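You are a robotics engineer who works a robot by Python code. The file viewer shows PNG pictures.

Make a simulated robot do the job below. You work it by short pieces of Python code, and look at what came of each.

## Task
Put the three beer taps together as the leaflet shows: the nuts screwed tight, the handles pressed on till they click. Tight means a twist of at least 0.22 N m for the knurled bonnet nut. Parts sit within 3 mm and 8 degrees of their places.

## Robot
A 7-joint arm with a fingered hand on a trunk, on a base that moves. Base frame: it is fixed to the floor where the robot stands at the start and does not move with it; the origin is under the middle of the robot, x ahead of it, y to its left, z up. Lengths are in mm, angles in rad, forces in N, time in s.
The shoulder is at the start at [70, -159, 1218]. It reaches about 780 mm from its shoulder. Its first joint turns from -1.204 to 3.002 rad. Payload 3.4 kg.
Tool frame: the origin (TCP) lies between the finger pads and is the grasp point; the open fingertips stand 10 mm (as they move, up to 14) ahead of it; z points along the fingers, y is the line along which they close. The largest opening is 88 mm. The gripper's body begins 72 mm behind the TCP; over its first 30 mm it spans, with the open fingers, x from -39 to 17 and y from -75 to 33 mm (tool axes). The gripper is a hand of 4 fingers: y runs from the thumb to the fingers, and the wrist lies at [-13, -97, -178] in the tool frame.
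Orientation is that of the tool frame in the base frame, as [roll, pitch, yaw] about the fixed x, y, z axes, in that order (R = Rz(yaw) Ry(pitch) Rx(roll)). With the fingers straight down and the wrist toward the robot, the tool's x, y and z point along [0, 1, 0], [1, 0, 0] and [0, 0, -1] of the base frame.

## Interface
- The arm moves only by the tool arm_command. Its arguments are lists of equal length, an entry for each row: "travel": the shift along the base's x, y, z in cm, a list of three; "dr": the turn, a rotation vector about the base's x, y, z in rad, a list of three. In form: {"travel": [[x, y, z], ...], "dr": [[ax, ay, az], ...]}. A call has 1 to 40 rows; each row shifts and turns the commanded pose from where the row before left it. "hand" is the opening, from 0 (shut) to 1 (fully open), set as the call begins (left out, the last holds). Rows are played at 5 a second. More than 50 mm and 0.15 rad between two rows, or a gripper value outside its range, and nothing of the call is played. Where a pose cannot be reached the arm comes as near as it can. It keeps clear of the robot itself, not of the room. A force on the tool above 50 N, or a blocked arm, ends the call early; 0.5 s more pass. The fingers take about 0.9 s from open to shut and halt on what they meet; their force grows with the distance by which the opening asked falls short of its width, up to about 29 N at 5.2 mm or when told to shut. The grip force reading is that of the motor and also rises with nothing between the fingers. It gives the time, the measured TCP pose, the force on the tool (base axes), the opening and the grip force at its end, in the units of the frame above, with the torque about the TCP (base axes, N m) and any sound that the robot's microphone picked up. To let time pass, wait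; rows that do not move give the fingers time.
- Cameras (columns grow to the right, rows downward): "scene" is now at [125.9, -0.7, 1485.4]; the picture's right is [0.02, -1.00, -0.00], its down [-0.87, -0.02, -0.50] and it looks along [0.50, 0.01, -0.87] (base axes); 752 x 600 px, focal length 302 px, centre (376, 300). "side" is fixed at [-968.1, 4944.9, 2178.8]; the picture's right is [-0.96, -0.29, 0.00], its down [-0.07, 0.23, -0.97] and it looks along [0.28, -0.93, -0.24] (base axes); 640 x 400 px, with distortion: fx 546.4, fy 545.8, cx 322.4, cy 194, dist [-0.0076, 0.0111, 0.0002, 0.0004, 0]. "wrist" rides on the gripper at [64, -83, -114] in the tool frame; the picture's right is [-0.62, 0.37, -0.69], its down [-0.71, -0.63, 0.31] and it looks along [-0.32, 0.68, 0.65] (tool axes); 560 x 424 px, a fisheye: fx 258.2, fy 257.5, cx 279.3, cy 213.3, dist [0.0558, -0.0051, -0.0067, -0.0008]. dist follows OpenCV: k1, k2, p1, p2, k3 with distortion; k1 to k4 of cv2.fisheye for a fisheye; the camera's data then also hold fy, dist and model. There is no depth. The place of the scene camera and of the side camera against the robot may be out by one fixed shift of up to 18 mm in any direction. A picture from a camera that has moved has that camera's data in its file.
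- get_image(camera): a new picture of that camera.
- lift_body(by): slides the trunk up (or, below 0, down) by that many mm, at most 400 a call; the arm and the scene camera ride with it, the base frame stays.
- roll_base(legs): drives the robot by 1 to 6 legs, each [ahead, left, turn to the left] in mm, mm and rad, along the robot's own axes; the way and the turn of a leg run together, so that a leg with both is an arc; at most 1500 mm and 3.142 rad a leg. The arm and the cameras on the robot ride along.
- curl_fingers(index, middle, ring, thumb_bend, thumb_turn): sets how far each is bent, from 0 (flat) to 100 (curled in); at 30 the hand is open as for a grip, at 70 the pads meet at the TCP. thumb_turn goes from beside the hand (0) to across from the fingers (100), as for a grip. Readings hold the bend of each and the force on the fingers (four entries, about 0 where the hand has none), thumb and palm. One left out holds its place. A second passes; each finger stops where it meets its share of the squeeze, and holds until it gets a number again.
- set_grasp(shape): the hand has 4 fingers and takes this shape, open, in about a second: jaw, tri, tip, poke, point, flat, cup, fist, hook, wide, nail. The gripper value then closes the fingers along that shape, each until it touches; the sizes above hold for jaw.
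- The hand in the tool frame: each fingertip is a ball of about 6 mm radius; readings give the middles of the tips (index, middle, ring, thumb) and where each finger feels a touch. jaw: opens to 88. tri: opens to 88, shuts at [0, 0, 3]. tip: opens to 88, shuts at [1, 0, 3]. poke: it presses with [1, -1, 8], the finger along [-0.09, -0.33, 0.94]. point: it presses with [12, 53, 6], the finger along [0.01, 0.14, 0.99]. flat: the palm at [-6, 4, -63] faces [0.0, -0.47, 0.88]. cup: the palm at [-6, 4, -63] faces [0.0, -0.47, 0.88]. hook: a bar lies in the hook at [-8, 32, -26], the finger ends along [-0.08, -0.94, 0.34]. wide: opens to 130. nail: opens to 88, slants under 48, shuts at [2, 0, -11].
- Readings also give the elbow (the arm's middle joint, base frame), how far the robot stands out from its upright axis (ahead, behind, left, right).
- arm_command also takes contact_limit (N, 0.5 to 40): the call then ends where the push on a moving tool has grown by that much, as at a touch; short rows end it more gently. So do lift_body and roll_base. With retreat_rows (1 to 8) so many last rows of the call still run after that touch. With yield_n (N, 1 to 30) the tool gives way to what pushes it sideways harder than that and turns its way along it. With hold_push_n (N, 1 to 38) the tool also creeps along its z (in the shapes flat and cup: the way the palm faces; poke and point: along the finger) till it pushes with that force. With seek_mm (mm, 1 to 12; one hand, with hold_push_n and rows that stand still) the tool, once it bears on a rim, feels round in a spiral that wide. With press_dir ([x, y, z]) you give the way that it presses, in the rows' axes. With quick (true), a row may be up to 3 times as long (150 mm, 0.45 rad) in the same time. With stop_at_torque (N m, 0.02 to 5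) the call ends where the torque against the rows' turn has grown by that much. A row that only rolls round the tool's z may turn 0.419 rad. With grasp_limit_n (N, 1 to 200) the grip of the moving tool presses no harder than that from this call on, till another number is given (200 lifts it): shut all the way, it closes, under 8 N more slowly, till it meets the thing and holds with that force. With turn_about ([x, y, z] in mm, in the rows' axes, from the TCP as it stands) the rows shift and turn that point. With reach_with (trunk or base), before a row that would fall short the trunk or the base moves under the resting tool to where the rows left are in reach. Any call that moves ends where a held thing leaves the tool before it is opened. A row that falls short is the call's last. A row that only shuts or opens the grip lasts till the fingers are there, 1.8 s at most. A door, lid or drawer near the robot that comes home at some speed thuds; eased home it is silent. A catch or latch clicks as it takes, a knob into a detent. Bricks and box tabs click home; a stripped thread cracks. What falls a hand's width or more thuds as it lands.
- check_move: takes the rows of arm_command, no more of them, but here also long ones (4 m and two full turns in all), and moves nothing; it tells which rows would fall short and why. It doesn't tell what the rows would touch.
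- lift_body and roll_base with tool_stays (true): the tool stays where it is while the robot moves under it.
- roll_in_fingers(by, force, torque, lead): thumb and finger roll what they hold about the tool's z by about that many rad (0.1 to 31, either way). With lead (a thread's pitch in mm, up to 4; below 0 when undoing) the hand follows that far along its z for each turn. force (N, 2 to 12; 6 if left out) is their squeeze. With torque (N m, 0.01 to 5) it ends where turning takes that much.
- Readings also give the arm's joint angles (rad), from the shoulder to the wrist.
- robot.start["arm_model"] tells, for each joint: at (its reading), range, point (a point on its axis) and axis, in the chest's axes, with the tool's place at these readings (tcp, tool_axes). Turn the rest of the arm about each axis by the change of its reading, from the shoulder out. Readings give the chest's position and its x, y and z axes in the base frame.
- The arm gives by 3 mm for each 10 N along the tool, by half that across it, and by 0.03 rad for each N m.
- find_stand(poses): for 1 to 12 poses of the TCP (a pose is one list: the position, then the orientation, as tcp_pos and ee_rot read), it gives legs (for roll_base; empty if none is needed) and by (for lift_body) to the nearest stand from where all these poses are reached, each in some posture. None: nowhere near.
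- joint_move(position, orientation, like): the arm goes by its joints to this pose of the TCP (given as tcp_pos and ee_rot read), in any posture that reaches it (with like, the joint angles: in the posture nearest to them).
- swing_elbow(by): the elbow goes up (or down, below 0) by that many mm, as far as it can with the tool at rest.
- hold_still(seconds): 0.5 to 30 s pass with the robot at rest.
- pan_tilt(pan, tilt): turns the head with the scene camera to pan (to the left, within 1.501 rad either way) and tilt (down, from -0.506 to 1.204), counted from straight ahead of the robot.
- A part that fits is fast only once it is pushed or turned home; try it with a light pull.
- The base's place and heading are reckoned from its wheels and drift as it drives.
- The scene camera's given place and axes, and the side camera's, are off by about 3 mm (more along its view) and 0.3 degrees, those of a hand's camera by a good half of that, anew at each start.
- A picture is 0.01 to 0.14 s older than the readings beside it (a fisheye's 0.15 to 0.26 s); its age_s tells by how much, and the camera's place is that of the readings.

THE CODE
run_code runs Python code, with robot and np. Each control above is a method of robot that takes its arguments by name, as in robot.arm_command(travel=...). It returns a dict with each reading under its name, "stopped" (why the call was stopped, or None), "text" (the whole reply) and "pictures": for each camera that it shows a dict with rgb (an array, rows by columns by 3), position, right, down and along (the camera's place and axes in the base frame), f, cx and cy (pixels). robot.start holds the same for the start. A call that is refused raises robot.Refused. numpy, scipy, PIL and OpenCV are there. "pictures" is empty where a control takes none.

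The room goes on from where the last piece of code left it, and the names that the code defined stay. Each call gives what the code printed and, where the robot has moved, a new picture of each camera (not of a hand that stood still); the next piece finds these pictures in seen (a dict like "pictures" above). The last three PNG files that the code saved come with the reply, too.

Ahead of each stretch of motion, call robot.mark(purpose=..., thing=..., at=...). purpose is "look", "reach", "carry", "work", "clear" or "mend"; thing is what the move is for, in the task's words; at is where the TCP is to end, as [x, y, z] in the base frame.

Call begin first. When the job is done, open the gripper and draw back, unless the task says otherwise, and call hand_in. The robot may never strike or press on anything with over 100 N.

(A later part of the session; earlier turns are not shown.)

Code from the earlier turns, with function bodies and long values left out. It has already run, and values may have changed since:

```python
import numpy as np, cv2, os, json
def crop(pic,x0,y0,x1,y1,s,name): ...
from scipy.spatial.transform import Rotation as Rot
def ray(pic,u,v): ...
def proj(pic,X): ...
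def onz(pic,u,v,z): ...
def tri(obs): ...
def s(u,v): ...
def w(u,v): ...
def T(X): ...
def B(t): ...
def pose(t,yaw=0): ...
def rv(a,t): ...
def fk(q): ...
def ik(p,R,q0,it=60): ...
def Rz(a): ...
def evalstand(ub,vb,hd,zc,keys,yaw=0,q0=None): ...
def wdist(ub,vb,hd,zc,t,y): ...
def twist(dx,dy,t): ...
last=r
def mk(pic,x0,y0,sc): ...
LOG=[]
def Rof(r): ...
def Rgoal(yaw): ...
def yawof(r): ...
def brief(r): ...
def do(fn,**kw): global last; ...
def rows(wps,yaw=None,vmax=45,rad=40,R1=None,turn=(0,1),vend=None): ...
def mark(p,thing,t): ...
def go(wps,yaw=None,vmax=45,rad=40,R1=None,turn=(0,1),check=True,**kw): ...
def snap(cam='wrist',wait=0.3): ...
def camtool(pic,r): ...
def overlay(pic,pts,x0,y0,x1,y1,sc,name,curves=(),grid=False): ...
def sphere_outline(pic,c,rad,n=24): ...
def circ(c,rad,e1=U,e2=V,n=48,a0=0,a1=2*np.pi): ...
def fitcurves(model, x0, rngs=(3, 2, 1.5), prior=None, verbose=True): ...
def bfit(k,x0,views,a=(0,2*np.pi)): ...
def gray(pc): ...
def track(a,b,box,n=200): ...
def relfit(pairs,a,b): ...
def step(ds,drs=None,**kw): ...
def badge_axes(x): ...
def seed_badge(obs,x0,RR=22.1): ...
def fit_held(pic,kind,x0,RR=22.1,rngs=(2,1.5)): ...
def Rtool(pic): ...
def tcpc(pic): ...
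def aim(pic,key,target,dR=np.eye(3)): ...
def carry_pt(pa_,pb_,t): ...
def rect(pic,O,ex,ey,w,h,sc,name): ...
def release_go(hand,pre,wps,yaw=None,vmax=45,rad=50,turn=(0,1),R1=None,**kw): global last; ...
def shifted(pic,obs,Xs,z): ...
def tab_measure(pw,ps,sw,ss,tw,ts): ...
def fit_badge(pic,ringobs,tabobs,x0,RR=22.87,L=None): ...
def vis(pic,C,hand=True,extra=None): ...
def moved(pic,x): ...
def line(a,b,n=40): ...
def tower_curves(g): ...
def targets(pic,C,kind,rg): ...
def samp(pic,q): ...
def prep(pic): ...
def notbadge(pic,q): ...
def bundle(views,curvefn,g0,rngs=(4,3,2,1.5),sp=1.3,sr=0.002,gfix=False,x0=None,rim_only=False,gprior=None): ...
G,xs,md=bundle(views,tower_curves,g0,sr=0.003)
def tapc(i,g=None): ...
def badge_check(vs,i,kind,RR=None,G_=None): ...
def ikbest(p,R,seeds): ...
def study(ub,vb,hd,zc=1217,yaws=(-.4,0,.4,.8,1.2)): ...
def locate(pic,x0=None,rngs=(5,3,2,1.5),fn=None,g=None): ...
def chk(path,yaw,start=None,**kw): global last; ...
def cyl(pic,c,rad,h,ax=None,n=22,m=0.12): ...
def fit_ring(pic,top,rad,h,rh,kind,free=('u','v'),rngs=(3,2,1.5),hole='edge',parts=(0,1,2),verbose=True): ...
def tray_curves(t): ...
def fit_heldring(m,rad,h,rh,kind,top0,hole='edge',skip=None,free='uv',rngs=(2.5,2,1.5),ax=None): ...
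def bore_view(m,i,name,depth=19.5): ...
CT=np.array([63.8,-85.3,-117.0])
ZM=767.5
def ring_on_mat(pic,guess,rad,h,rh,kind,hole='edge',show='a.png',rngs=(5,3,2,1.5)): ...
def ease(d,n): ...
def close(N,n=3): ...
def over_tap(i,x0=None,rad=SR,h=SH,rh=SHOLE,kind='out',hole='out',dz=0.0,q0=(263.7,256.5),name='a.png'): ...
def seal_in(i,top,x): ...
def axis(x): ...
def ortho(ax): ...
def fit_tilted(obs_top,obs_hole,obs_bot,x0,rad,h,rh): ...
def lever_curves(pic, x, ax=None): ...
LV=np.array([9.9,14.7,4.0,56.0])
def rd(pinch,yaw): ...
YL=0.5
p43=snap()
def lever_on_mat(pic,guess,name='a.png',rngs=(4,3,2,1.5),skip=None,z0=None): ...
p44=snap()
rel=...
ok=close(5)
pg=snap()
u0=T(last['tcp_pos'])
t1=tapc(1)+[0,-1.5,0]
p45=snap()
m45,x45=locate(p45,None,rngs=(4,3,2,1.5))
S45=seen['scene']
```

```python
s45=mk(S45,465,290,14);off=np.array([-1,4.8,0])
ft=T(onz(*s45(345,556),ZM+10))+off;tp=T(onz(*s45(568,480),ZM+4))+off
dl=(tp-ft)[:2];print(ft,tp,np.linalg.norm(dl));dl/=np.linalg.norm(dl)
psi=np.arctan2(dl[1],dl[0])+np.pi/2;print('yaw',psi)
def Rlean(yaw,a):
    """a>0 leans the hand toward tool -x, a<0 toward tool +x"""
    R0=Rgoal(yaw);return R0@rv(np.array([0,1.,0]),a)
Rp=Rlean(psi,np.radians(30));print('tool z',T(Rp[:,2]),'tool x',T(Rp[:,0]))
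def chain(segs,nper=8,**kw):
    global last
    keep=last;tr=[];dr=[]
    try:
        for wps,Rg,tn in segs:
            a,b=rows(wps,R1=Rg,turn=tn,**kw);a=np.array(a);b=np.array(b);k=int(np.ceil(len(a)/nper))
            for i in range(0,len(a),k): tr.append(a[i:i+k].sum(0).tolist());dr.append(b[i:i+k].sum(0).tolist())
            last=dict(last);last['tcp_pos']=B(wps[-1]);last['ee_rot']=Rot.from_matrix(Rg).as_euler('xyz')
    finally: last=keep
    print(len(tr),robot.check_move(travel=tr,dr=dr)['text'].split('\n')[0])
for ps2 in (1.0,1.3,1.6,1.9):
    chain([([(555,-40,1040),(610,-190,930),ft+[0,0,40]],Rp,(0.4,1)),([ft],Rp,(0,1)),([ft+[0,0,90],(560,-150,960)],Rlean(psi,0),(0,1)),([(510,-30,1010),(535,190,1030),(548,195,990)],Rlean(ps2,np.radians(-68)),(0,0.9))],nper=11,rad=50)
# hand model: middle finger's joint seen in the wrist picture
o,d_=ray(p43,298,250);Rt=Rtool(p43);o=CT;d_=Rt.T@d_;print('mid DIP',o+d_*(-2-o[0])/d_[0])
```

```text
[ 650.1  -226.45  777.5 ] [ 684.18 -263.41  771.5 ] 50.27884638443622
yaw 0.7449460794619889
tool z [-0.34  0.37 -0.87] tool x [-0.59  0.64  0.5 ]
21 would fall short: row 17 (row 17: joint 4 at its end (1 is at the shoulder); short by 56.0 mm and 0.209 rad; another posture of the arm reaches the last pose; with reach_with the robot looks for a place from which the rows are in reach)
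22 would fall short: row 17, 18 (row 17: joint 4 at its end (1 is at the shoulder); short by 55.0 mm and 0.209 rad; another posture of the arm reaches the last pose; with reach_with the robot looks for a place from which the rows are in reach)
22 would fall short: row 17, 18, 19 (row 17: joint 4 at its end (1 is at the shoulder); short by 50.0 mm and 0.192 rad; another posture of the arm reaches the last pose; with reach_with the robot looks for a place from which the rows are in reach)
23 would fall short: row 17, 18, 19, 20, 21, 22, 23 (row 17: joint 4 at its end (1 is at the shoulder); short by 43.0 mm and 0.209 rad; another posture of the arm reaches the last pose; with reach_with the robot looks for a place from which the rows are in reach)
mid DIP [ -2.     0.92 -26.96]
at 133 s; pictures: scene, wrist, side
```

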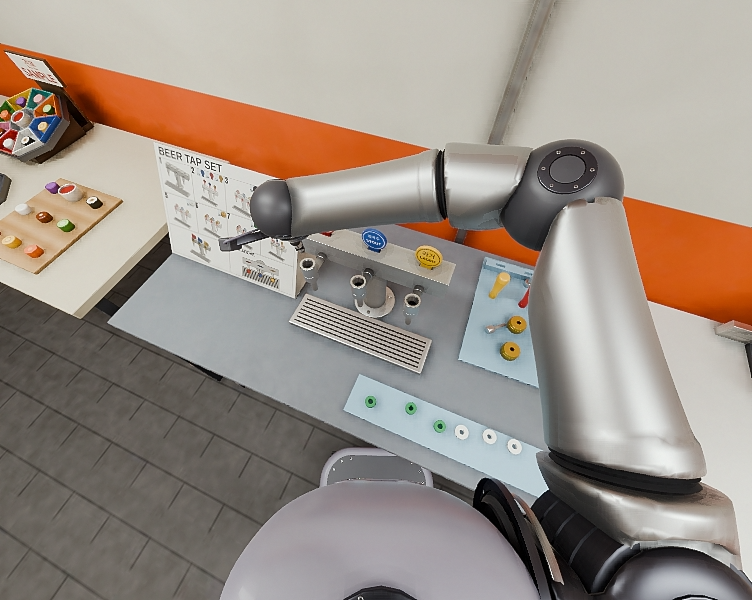

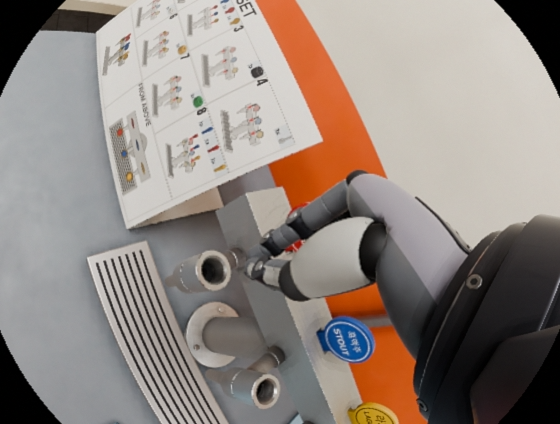

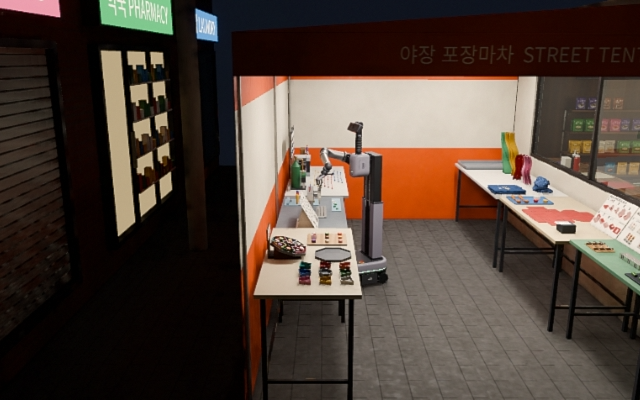

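```python
mark('mend','lever',ft+[0,0,3])
def rdR(pinch,R): return np.array(pinch,float)-T(R@np.array([0.4,1.8,2.4]))
hov=ft-T(Rp[:,2])*30
go([(555,-40,1040),(600,-190,930),rdR(hov+[0,0,40],Rp),rdR(hov,Rp)],R1=Rp,turn=(0.45,1),rad=50,hand=0.42)
p46=snap();crop(p46,160,190,340,370,7,'a.png');print(last['fingertips'],tcpc(p46))
```

```text
t136.8 T [ 658.59 -239.73  803.5 ] yaw 0.784 tilt [-0.339, 0.367] F [ 0.17 -0.47  0.2 ] M [0.01, -0.01, -0.01] open 37.2 grip 0.0 [0.0, 0.0, 0.0, 0.0, 0.0, 0.1] stop: None
   | joints allow a turn about the tool's z of: [2.793, -0.698]
[[-0.9, 25.1, 3.1], [-7.3, -2.9, -40.0], [-21.1, -6.6, -46.3], [-0.1, -24.4, 1.9]] [ 658.82 -237.48  800.89]
at 137 s; pictures: scene, wrist, side, a.png
```

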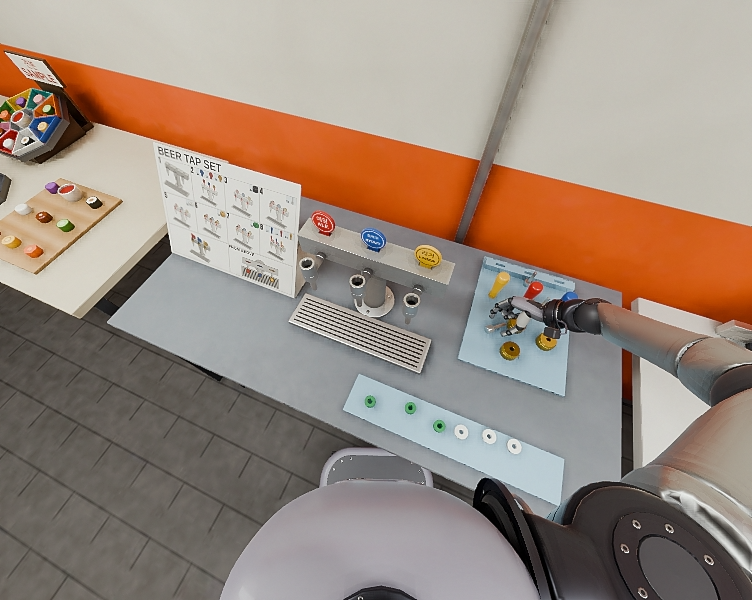

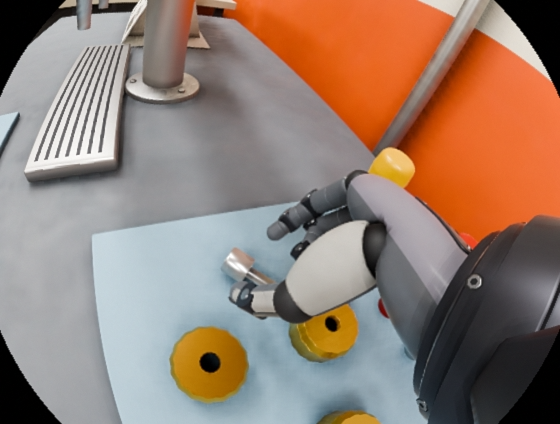

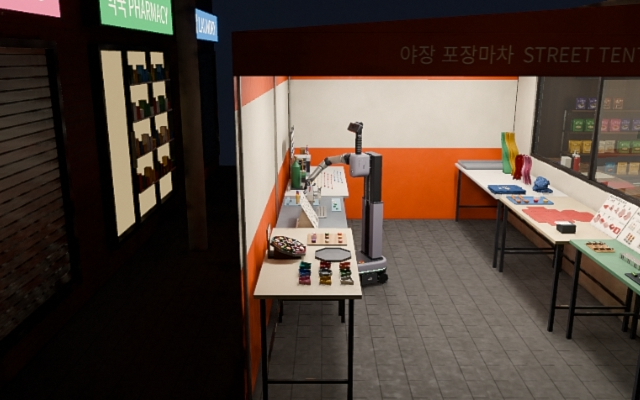

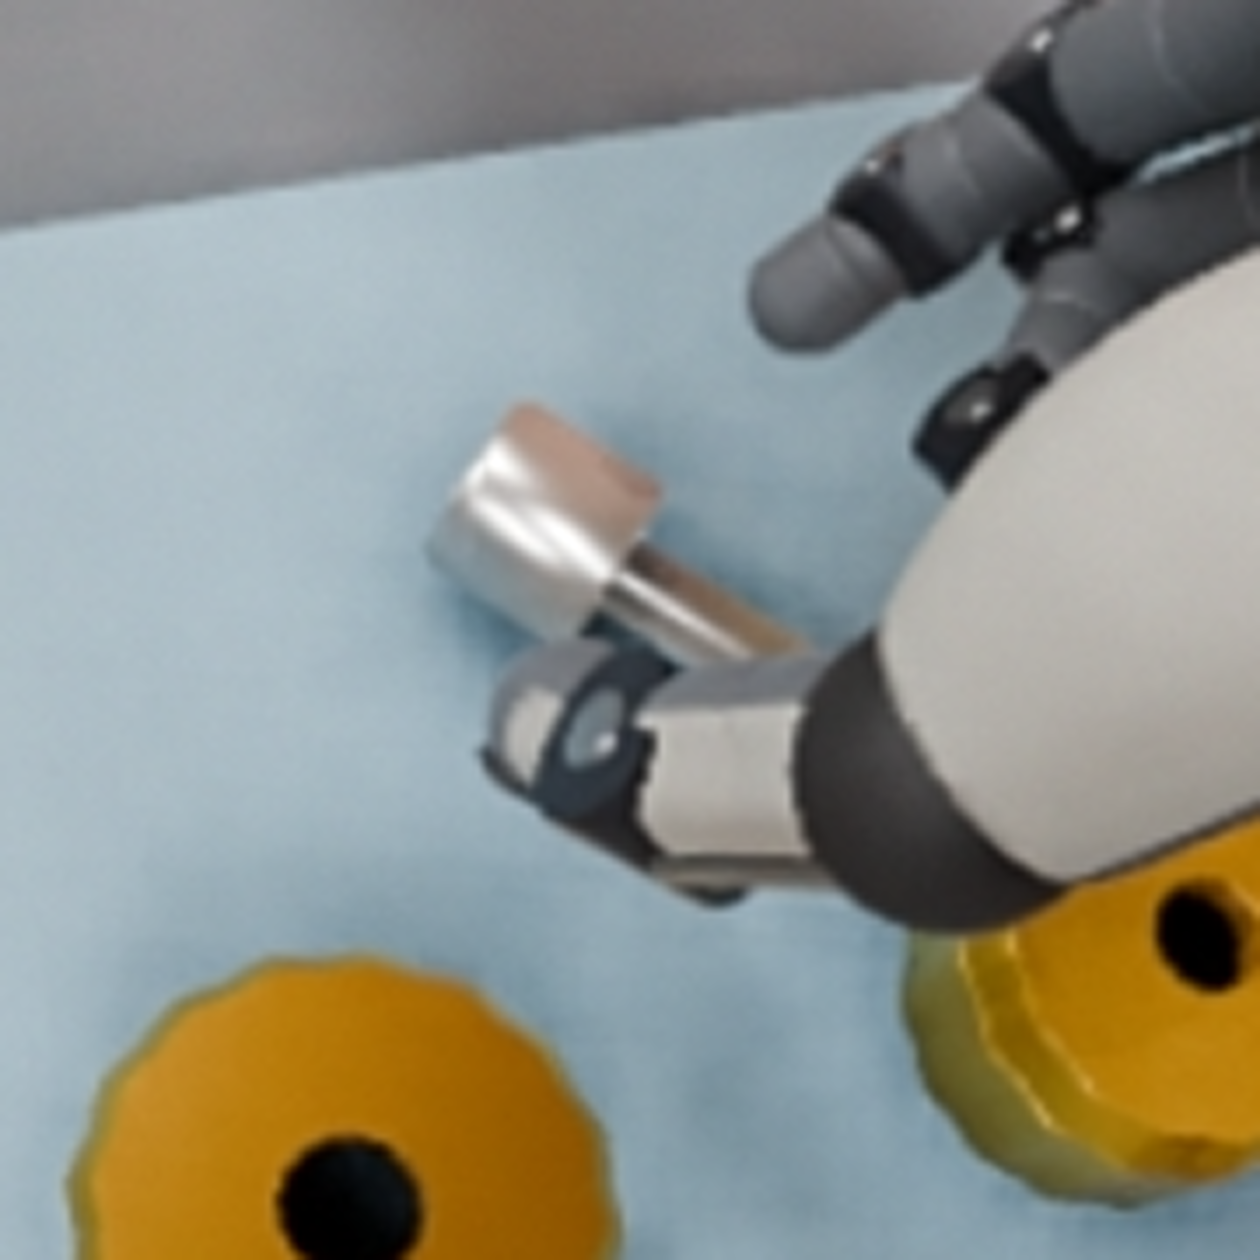

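```python
prep(p46);a46=mk(p46,160,190,7)
NUT={}
def nut_holes(views,guess):
    return fitcurves(lambda x:[(v,circ(B(x[:3]),x[3],n=24),'out') for v in views],np.r_[guess,5.5],rngs=(4,3,2,1.5))
X,e=tri([(p43,199,362),(p44,217.5,371.5),a46(350,1205)]);print(T(X),e)
n1=nut_holes([p43,p44,p46],T(X))
X,e=tri([(p43,273,317.5),a46(1200,937)]);print('n2',T(X),e)
def axdir(hd,pt): return B([np.cos(hd)*np.cos(pt),np.sin(hd)*np.cos(pt),np.sin(pt)])
def lying_curves(pic,x,pt):
    b=B(x[:3]);ax=axdir(x[3],pt);d=pic['position']-b;d=d-(d@ax)*ax;d/=np.linalg.norm(d);s_=np.cross(ax,d);r,h,rs,H=LV
    o=[line(b+1.5*ax+sg*r*s_,b+(h-1.5)*ax+sg*r*s_,10) for sg in(1,-1)]
    o+=[line(b+(h+2)*ax+sg*rs*s_,b+(h+(20 if sg*s_@B([1,1,0])>0 else 10))*ax+sg*rs*s_,10) for sg in(1,-1)]
    o+=[circ(b,r-.3,d,s_,14,-1.2,1.2),circ(b+h*ax,r-.3,d,s_,14,-1.2,1.2)]
    return o
for zb in (ZM+12,ZM+9):
  for pt in (-0.145,):
    c0=T(onz(*a46(478,478),zb))
    x=fitcurves(lambda x:[(p46,C,'edge') for C in lying_curves(p46,[x[0],x[1],zb,x[2]],pt)],[c0[0],c0[1],psi-np.pi/2],rngs=(3,2,1.5,1))
    print(zb,'yaw',x[2]+np.pi/2)
xl=fitcurves(lambda x:[(p46,C,'edge') for C in lying_curves(p46,x,-0.145)],[x[0],x[1],zb,x[2]],rngs=(2,1.5,1))
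overlay(p46,[],210,235,290,305,14,'a.png',lying_curves(p46,xl,-0.145))
```

```text
[ 611.04 -284.07  789.74] [0.1, 0.3, 0.3]
fit [ 611.23 -284.06  789.12    5.4 ] med px 0.21
n2 [ 687.32 -288.78  790.17] [0.4, 0.4]
fit [ 644.58 -222.75   -0.81] med px 0.05
779.5 yaw 0.7579685966069096
fit [ 644.7  -219.66   -0.83] med px 0.19
776.5 yaw 0.7419645017365004
fit [ 645.83 -217.91  773.12   -0.83] med px 0.13
at 137 s; pictures: a.png
```

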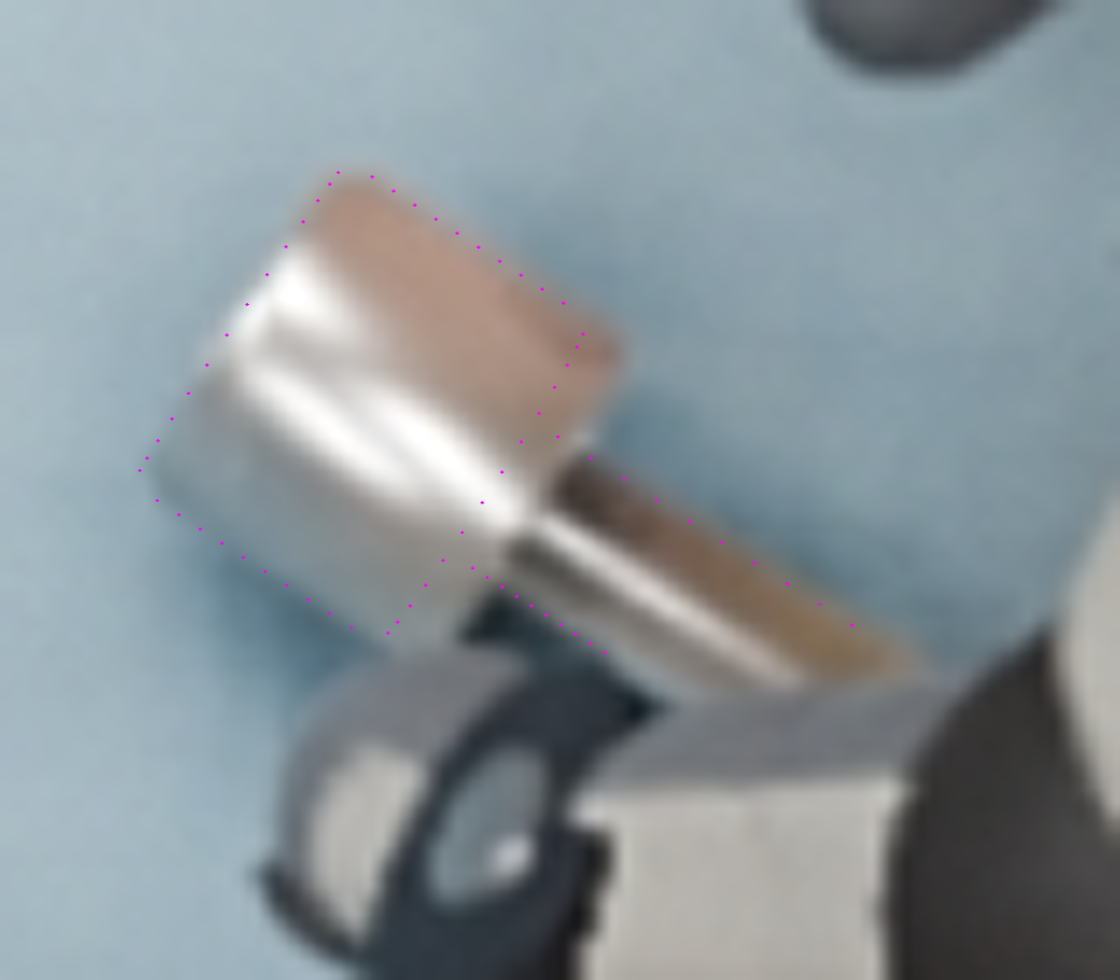

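```python
p47=snap()
from PIL import Image
Image.fromarray(p47['rgb']).resize((1120,848),Image.LANCZOS).save('a.png')
print(last['text'])
```

```text
time_s: 136.8
tcp_pos: [699.9, -36.7, 803.5]
ee_rot: [-3.141, -0.523, 2.613]
contact_force: [0.3, -0.4, 0.2]
wrist_torque: [0.01, -0.01, -0.01]
opening: 37.2
finger_force: 0.0
shape: tip
bend: [53.0, 93.0, 95.0, 54.0, 100.0]
finger forces: [0.0, 0.0, 0.0, 0.0, 0.0, 0.1]
fingertips: [[-0.9, 25.1, 3.1], [-7.3, -2.9, -40.0], [-21.1, -6.6, -46.3], [-0.1, -24.4, 1.9]]
joint angles: [1.225, 1.141, 1.1, 1.222, -0.154, -0.648, -1.173]
elbow: [558.2, -279.2, 1157.2]
joints allow a turn about the tool's z of: [2.793, -0.698]
trunk travel left (down, up): [-839.0, 1.0]
robot x, y, heading: [158.3, -84.2, 0.652]
stands out: [513.0, 249.0, 256.0, 482.0]
chest position: [159.6, -83.7, 1215.7]
chest axes: [[0.7965, 0.6046, -0.0005], [-0.6046, 0.7965, 0.0018], [0.0014, -0.0011, 1.0]]
head pan, tilt: [0.023, 1.047]
at 137 s; pictures: a.png
```

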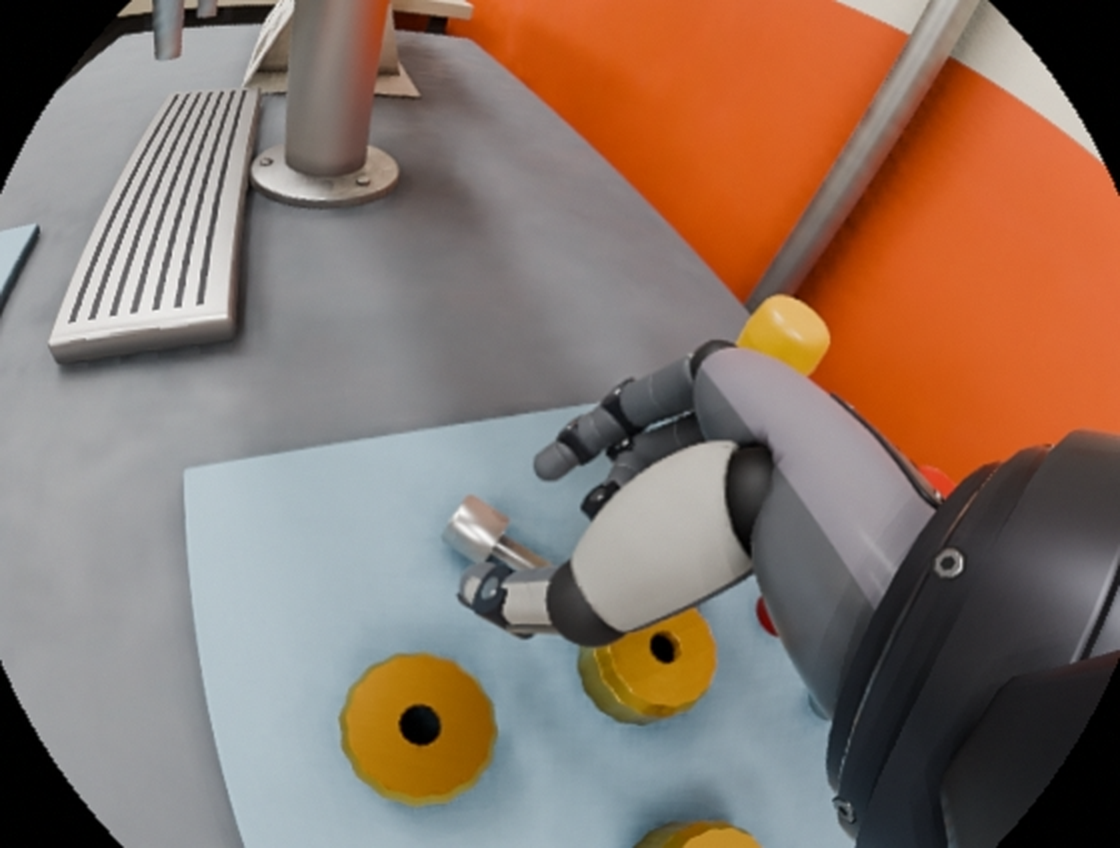

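```python
Rp=Rof(last)
b=np.array([644.6,-222.7,779.5]);axl=T(axdir(-0.81,np.radians(-8)));print(axl)
zt=T(Rtool(p47)[:,2]);tgt=b+10.5*axl-3.4*zt
d=tgt-tcpc(p47);print(tcpc(p47),tgt,d)
mark('mend','lever 1',T(last['tcp_pos'])+d)
step(ease(d,4),contact_limit=3)
p48=snap();print(tcpc(p48))
overlay(p48,[B(tcpc(p48)+3.4*zt)],200,220,320,320,9,'a.png',lying_curves(p48,[*b,-0.81],np.radians(-8)))
crop(p48,200,220,320,320,9,'b.png')
```

```text
[ 0.68 -0.72 -0.14]
[ 658.82 -237.48  800.89] [ 652.92 -231.48  780.98] [ -5.9    6.   -19.91]
t138.9 T [ 654.31 -234.55  784.7 ] yaw 0.781 tilt [-0.338, 0.367] F [ 0.07 -0.44  0.1 ] M [0.0, 0.03, -0.02] open 37.2 grip 0.1 [0.0, 0.1, 0.0, 0.0, 0.0, 0.0] stop: None
   | joints allow a turn about the tool's z of: [2.793, -0.698]
[ 653.92 -233.24  782.42]
at 139 s; pictures: scene, wrist, side, a.png, b.png
```

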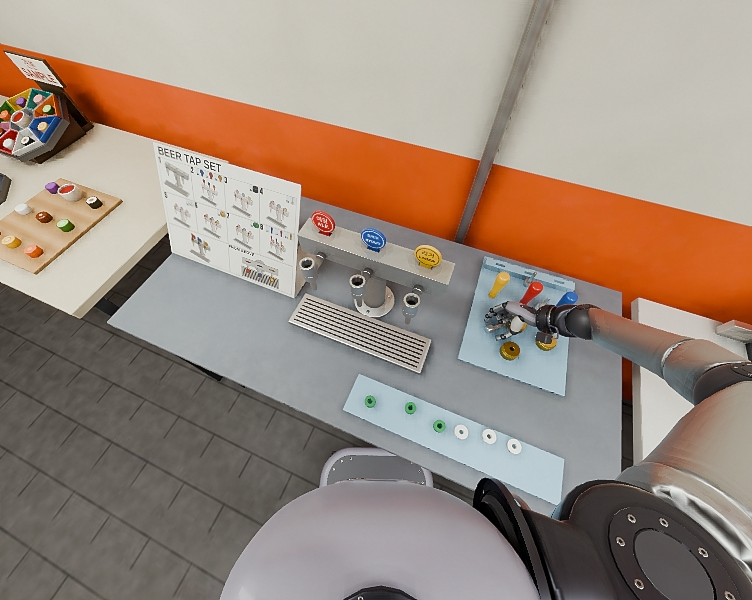

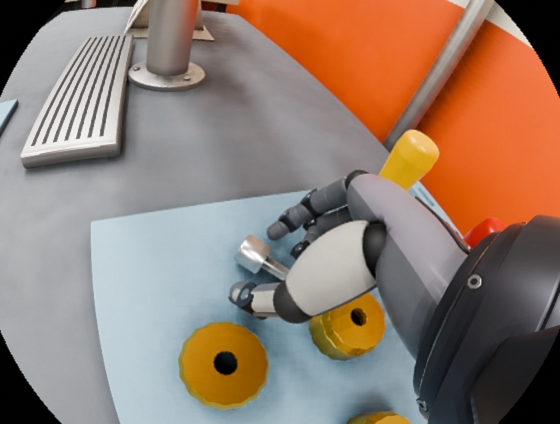

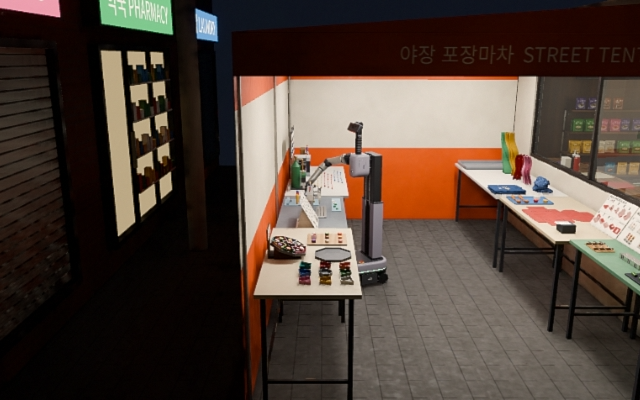

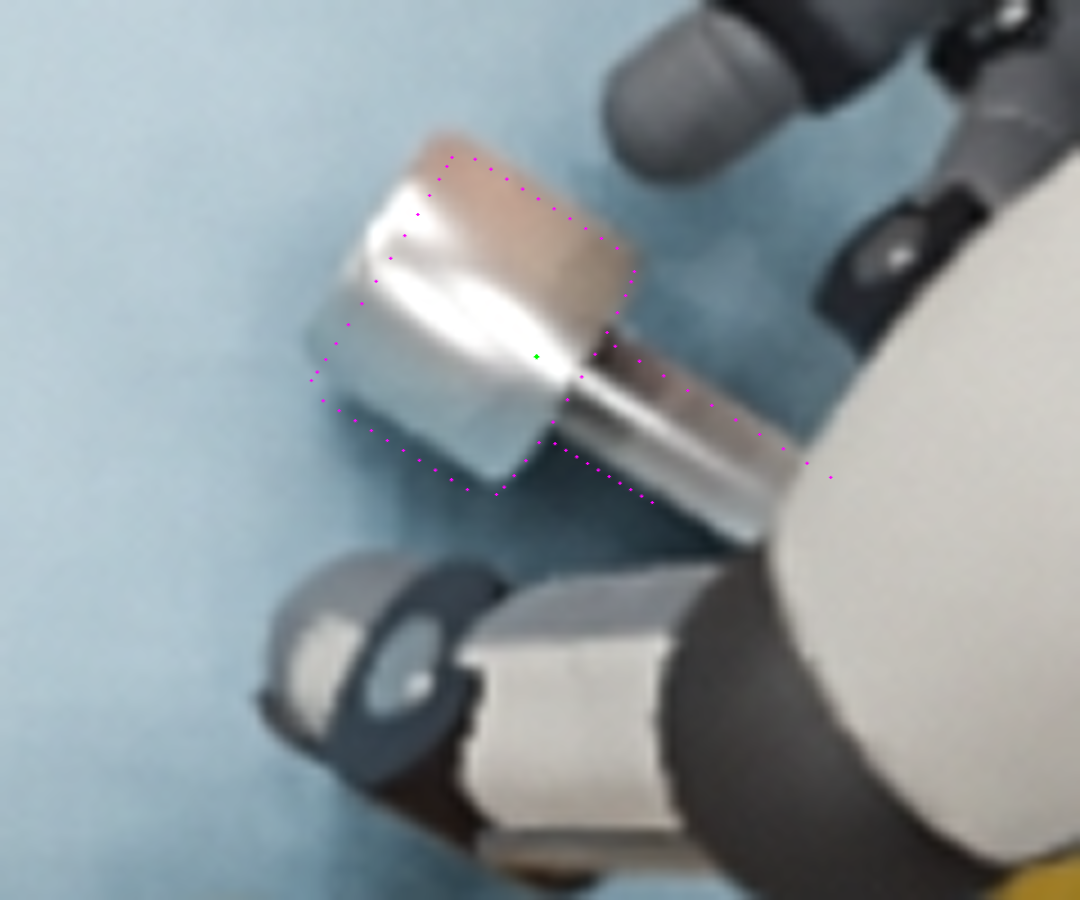

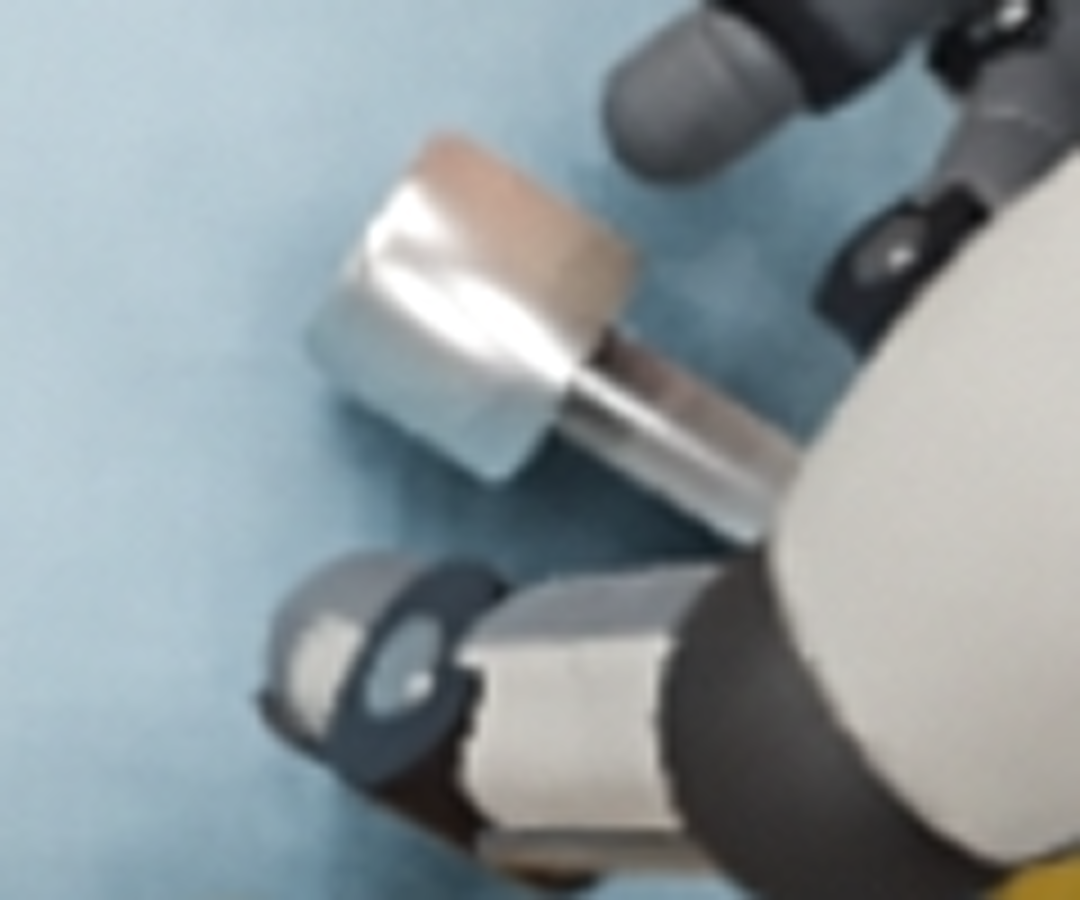

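```python
LV0=list(LV)
def ly(pic,x):
    global LV
    LV=[x[4],x[5],4,56];o=lying_curves(pic,x[:4],np.radians(-8));LV=LV0;return o
prep(p48)
for zb in (777,779.5,782):
    x=fitcurves(lambda x:[(p48,C,'edge') for C in ly(p48,[x[0],x[1],zb,x[2],x[3],x[4]])],np.r_[644.0,-221.5,-0.81,9.9,15.5],rngs=(4,3,2,1.5))
    bb=np.array([x[0],x[1],zb]);a_=T(axdir(x[2],np.radians(-8)));c=tcpc(p48)+3.4*zt
    print(zb,x,'s of ball centre',(c-bb)@a_,'off',c-bb-((c-bb)@a_)*a_)
overlay(p48,[B(tcpc(p48)+3.4*zt)],200,220,320,320,9,'a.png',ly(p48,[x[0],x[1],zb,x[2],x[3],x[4]]))
print(last['fingertips'])
```

```text
fit [ 645.31 -218.81   -0.82    9.88   17.12] med px 0.23
777 [ 645.31 -218.81   -0.82    9.88   17.12] s of ball centre 14.250729638601705 off [-2.13 -2.82  4.46]
fit [ 644.36 -220.15   -0.82    9.7    16.81] med px 0.21
779.5 [ 644.36 -220.15   -0.82    9.7    16.81] s of ball centre 14.255210199958027 off [-1.2  -1.49  1.96]
fit [ 643.44 -221.49   -0.82    9.52   16.5 ] med px 0.18
782 [ 643.44 -221.49   -0.82    9.52   16.5 ] s of ball centre 14.256242812642826 off [-0.28 -0.15 -0.54]
[[-0.9, 25.1, 3.1], [-7.3, -2.9, -40.0], [-21.1, -6.6, -46.3], [-0.1, -24.4, 1.9]]
at 139 s; pictures: a.png
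```

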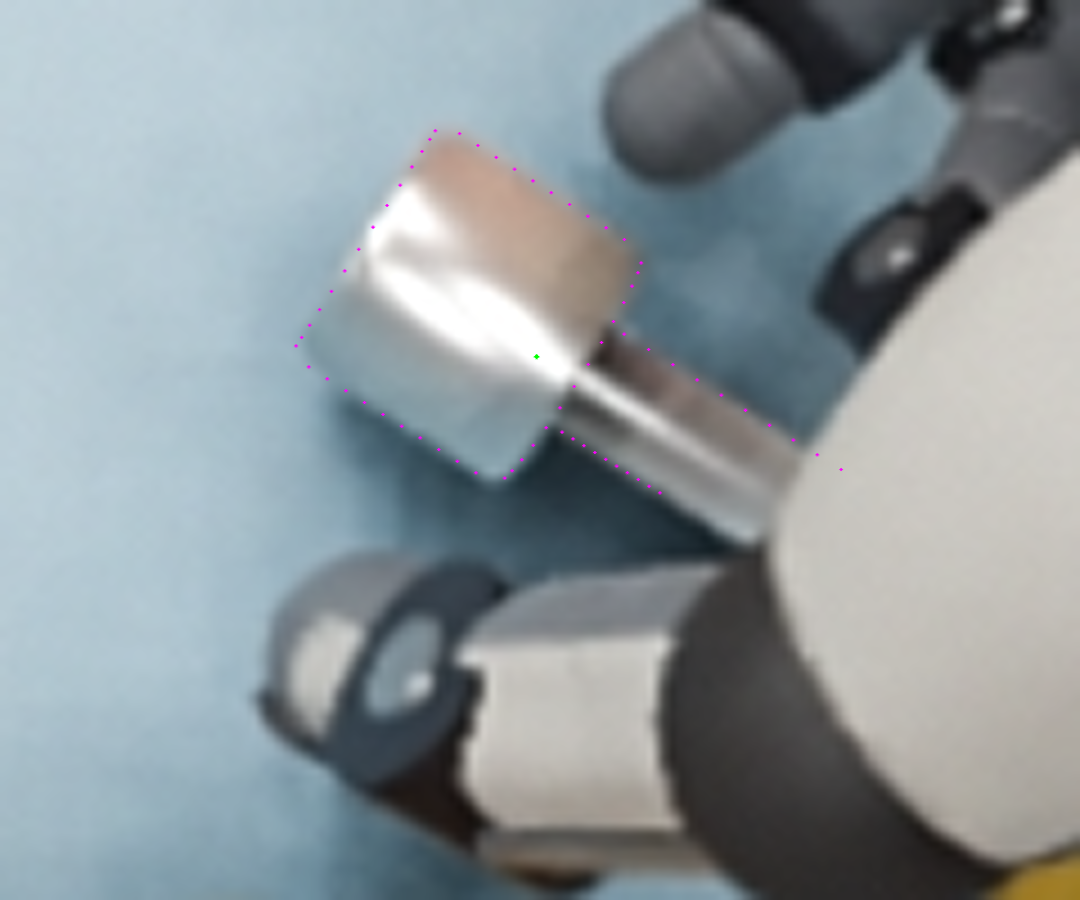

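```python
ah=np.array([np.cos(-0.82),np.sin(-0.82),0]);yh=np.array([np.cos(0.75),np.sin(0.75),0])
d=-4.2*ah+2.5*yh+[0,0,-4.5]
mark('mend','lever 1',T(last['tcp_pos'])+d)
step(ease(d,2),contact_limit=2)
p49=snap();prep(p49)
for zb in (777,779.5):
    x=fitcurves(lambda x:[(p49,C,'edge') for C in ly(p49,[x[0],x[1],zb,x[2],x[3],x[4]])],np.r_[644.8,-219.5,-0.82,9.8,17],rngs=(4,3,2,1.5))
    bb=np.array([x[0],x[1],zb]);a_=T(axdir(x[2],np.radians(-8)));c=tcpc(p49)+3.4*zt
    print(zb,x,'s of ball centre',(c-bb)@a_,'off',c-bb-((c-bb)@a_)*a_)
overlay(p49,[B(tcpc(p49)+3.4*zt)],200,220,320,320,9,'a.png',ly(p49,[x[0],x[1],zb,x[2],x[3],x[4]]))
```

```text
t139.7 T [ 653.77 -228.11  779.7 ] yaw 0.782 tilt [-0.339, 0.365] F [ 0.4  -0.75  0.1 ] M [0.0, 0.01, -0.01] open 37.2 grip 0.0 [0.1, 0.1, 0.0, 0.0, 0.0, 0.0] stop: None
   | joints allow a turn about the tool's z of: [2.793, -0.698]
fit [ 644.84 -217.98   -0.83    9.85   17.25] med px 0.13
777 [ 644.84 -217.98   -0.83    9.85   17.25] s of ball centre 10.463640737600548 off [-0.12  0.14 -1.3 ]
fit [ 643.82 -219.26   -0.83    9.67   16.95] med px 0.10
779.5 [ 643.82 -219.26   -0.83    9.67   16.95] s of ball centre 10.561839840452542 off [ 0.81  1.46 -3.78]
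at 140 s; pictures: scene, wrist, side, a.png
```

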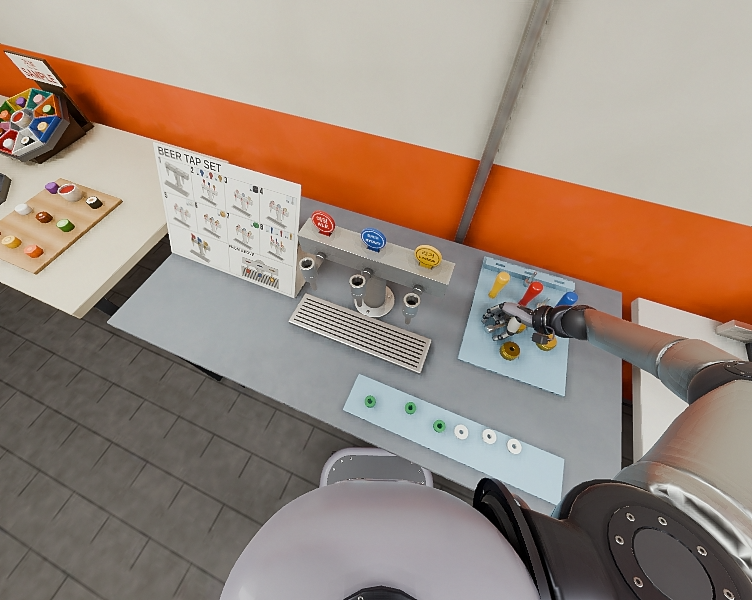

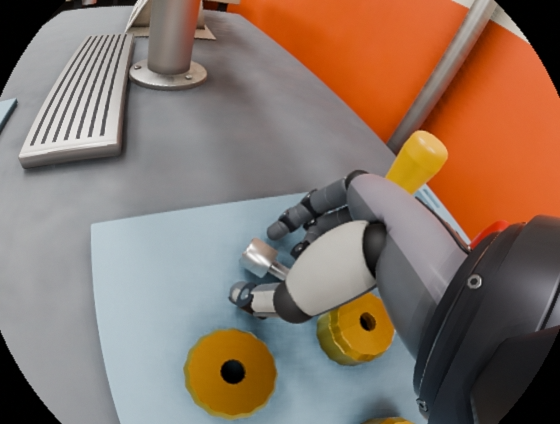

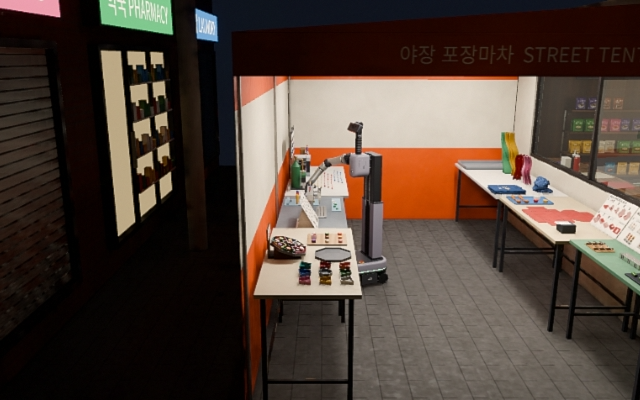

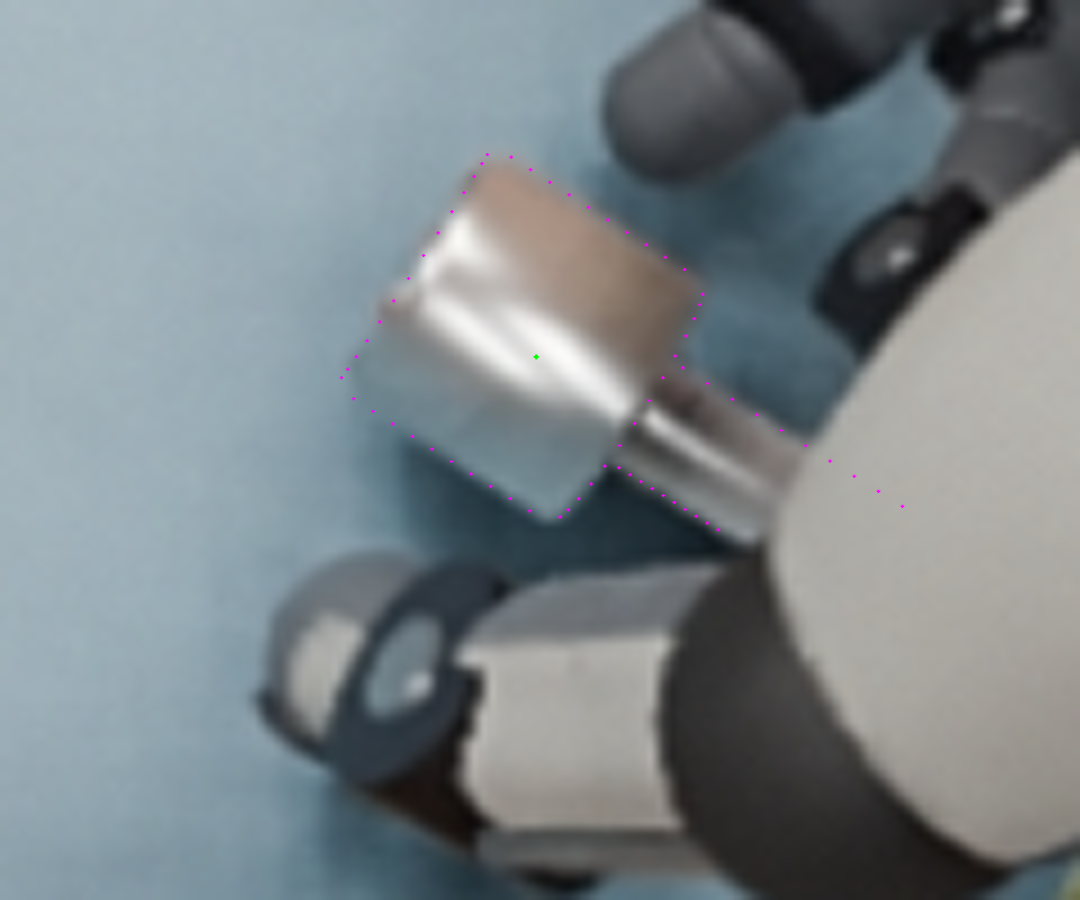

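```python
ok=close(6);print(ok,last['finger forces'])
print([l for l in last['text'].split('\n') if 'touch' in l])
p50=snap();crop(p50,200,220,320,320,9,'a.png')
if ok:
    mark('mend','lever 1',T(last['tcp_pos'])+[0,0,30])
    step(ease([0,0,30],4));print(last['finger forces'],last['fingertips'])
    p51=snap();crop(p51,200,220,320,320,9,'b.png')
```

```text
t142.0 T [ 653.71 -227.99  779.4 ] yaw 0.781 tilt [-0.339, 0.366] F [-0.66 -0.11  0.1 ] M [0.01, 0.01, -0.04] open 16.8 grip 6.0 [4.8, 0.0, 0.0, 0.1, 4.7, 0.1] stop: None
   | mean force: [0.03, -0.08, -0.01]
   | touch: [[0.5, 9.6, 1.2], -, -, [0.8, -10.3, 0.7]]
   | joints allow a turn about the tool's z of: [2.793, -0.698]
   tips [[0.3, 12.2, 2.4], [-6.5, -3.2, -48.0], [-21.4, -6.0, -53.5], [-0.5, -14.6, 1.6]]
True [4.8, 0.0, 0.0, 0.1, 4.7, 0.1]
['touch: [[0.5, 9.6, 1.2], -, -, [0.8, -10.3, 0.7]]']
t143.3 T [ 653.8  -230.42  809.5 ] yaw 0.781 tilt [-0.339, 0.366] F [-0.36  1.57  0.  ] M [0.0, 0.01, -0.01] open 16.8 grip 5.2 [4.4, 0.0, 0.1, 0.0, 4.3, 0.0] stop: None
   | touch: [[1.7, 9.6, 2.4], -, -, [0.5, -9.8, 0.9]]
   | joints allow a turn about the tool's z of: [2.967, -0.873]
[4.4, 0.0, 0.1, 0.0, 4.3, 0.0] [[0.3, 12.2, 2.4], [-6.5, -2.1, -49.0], [-21.3, -4.5, -55.4], [0.5, -13.9, 2.2]]
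at 143 s; pictures: scene, wrist, side, a.png, b.png
```

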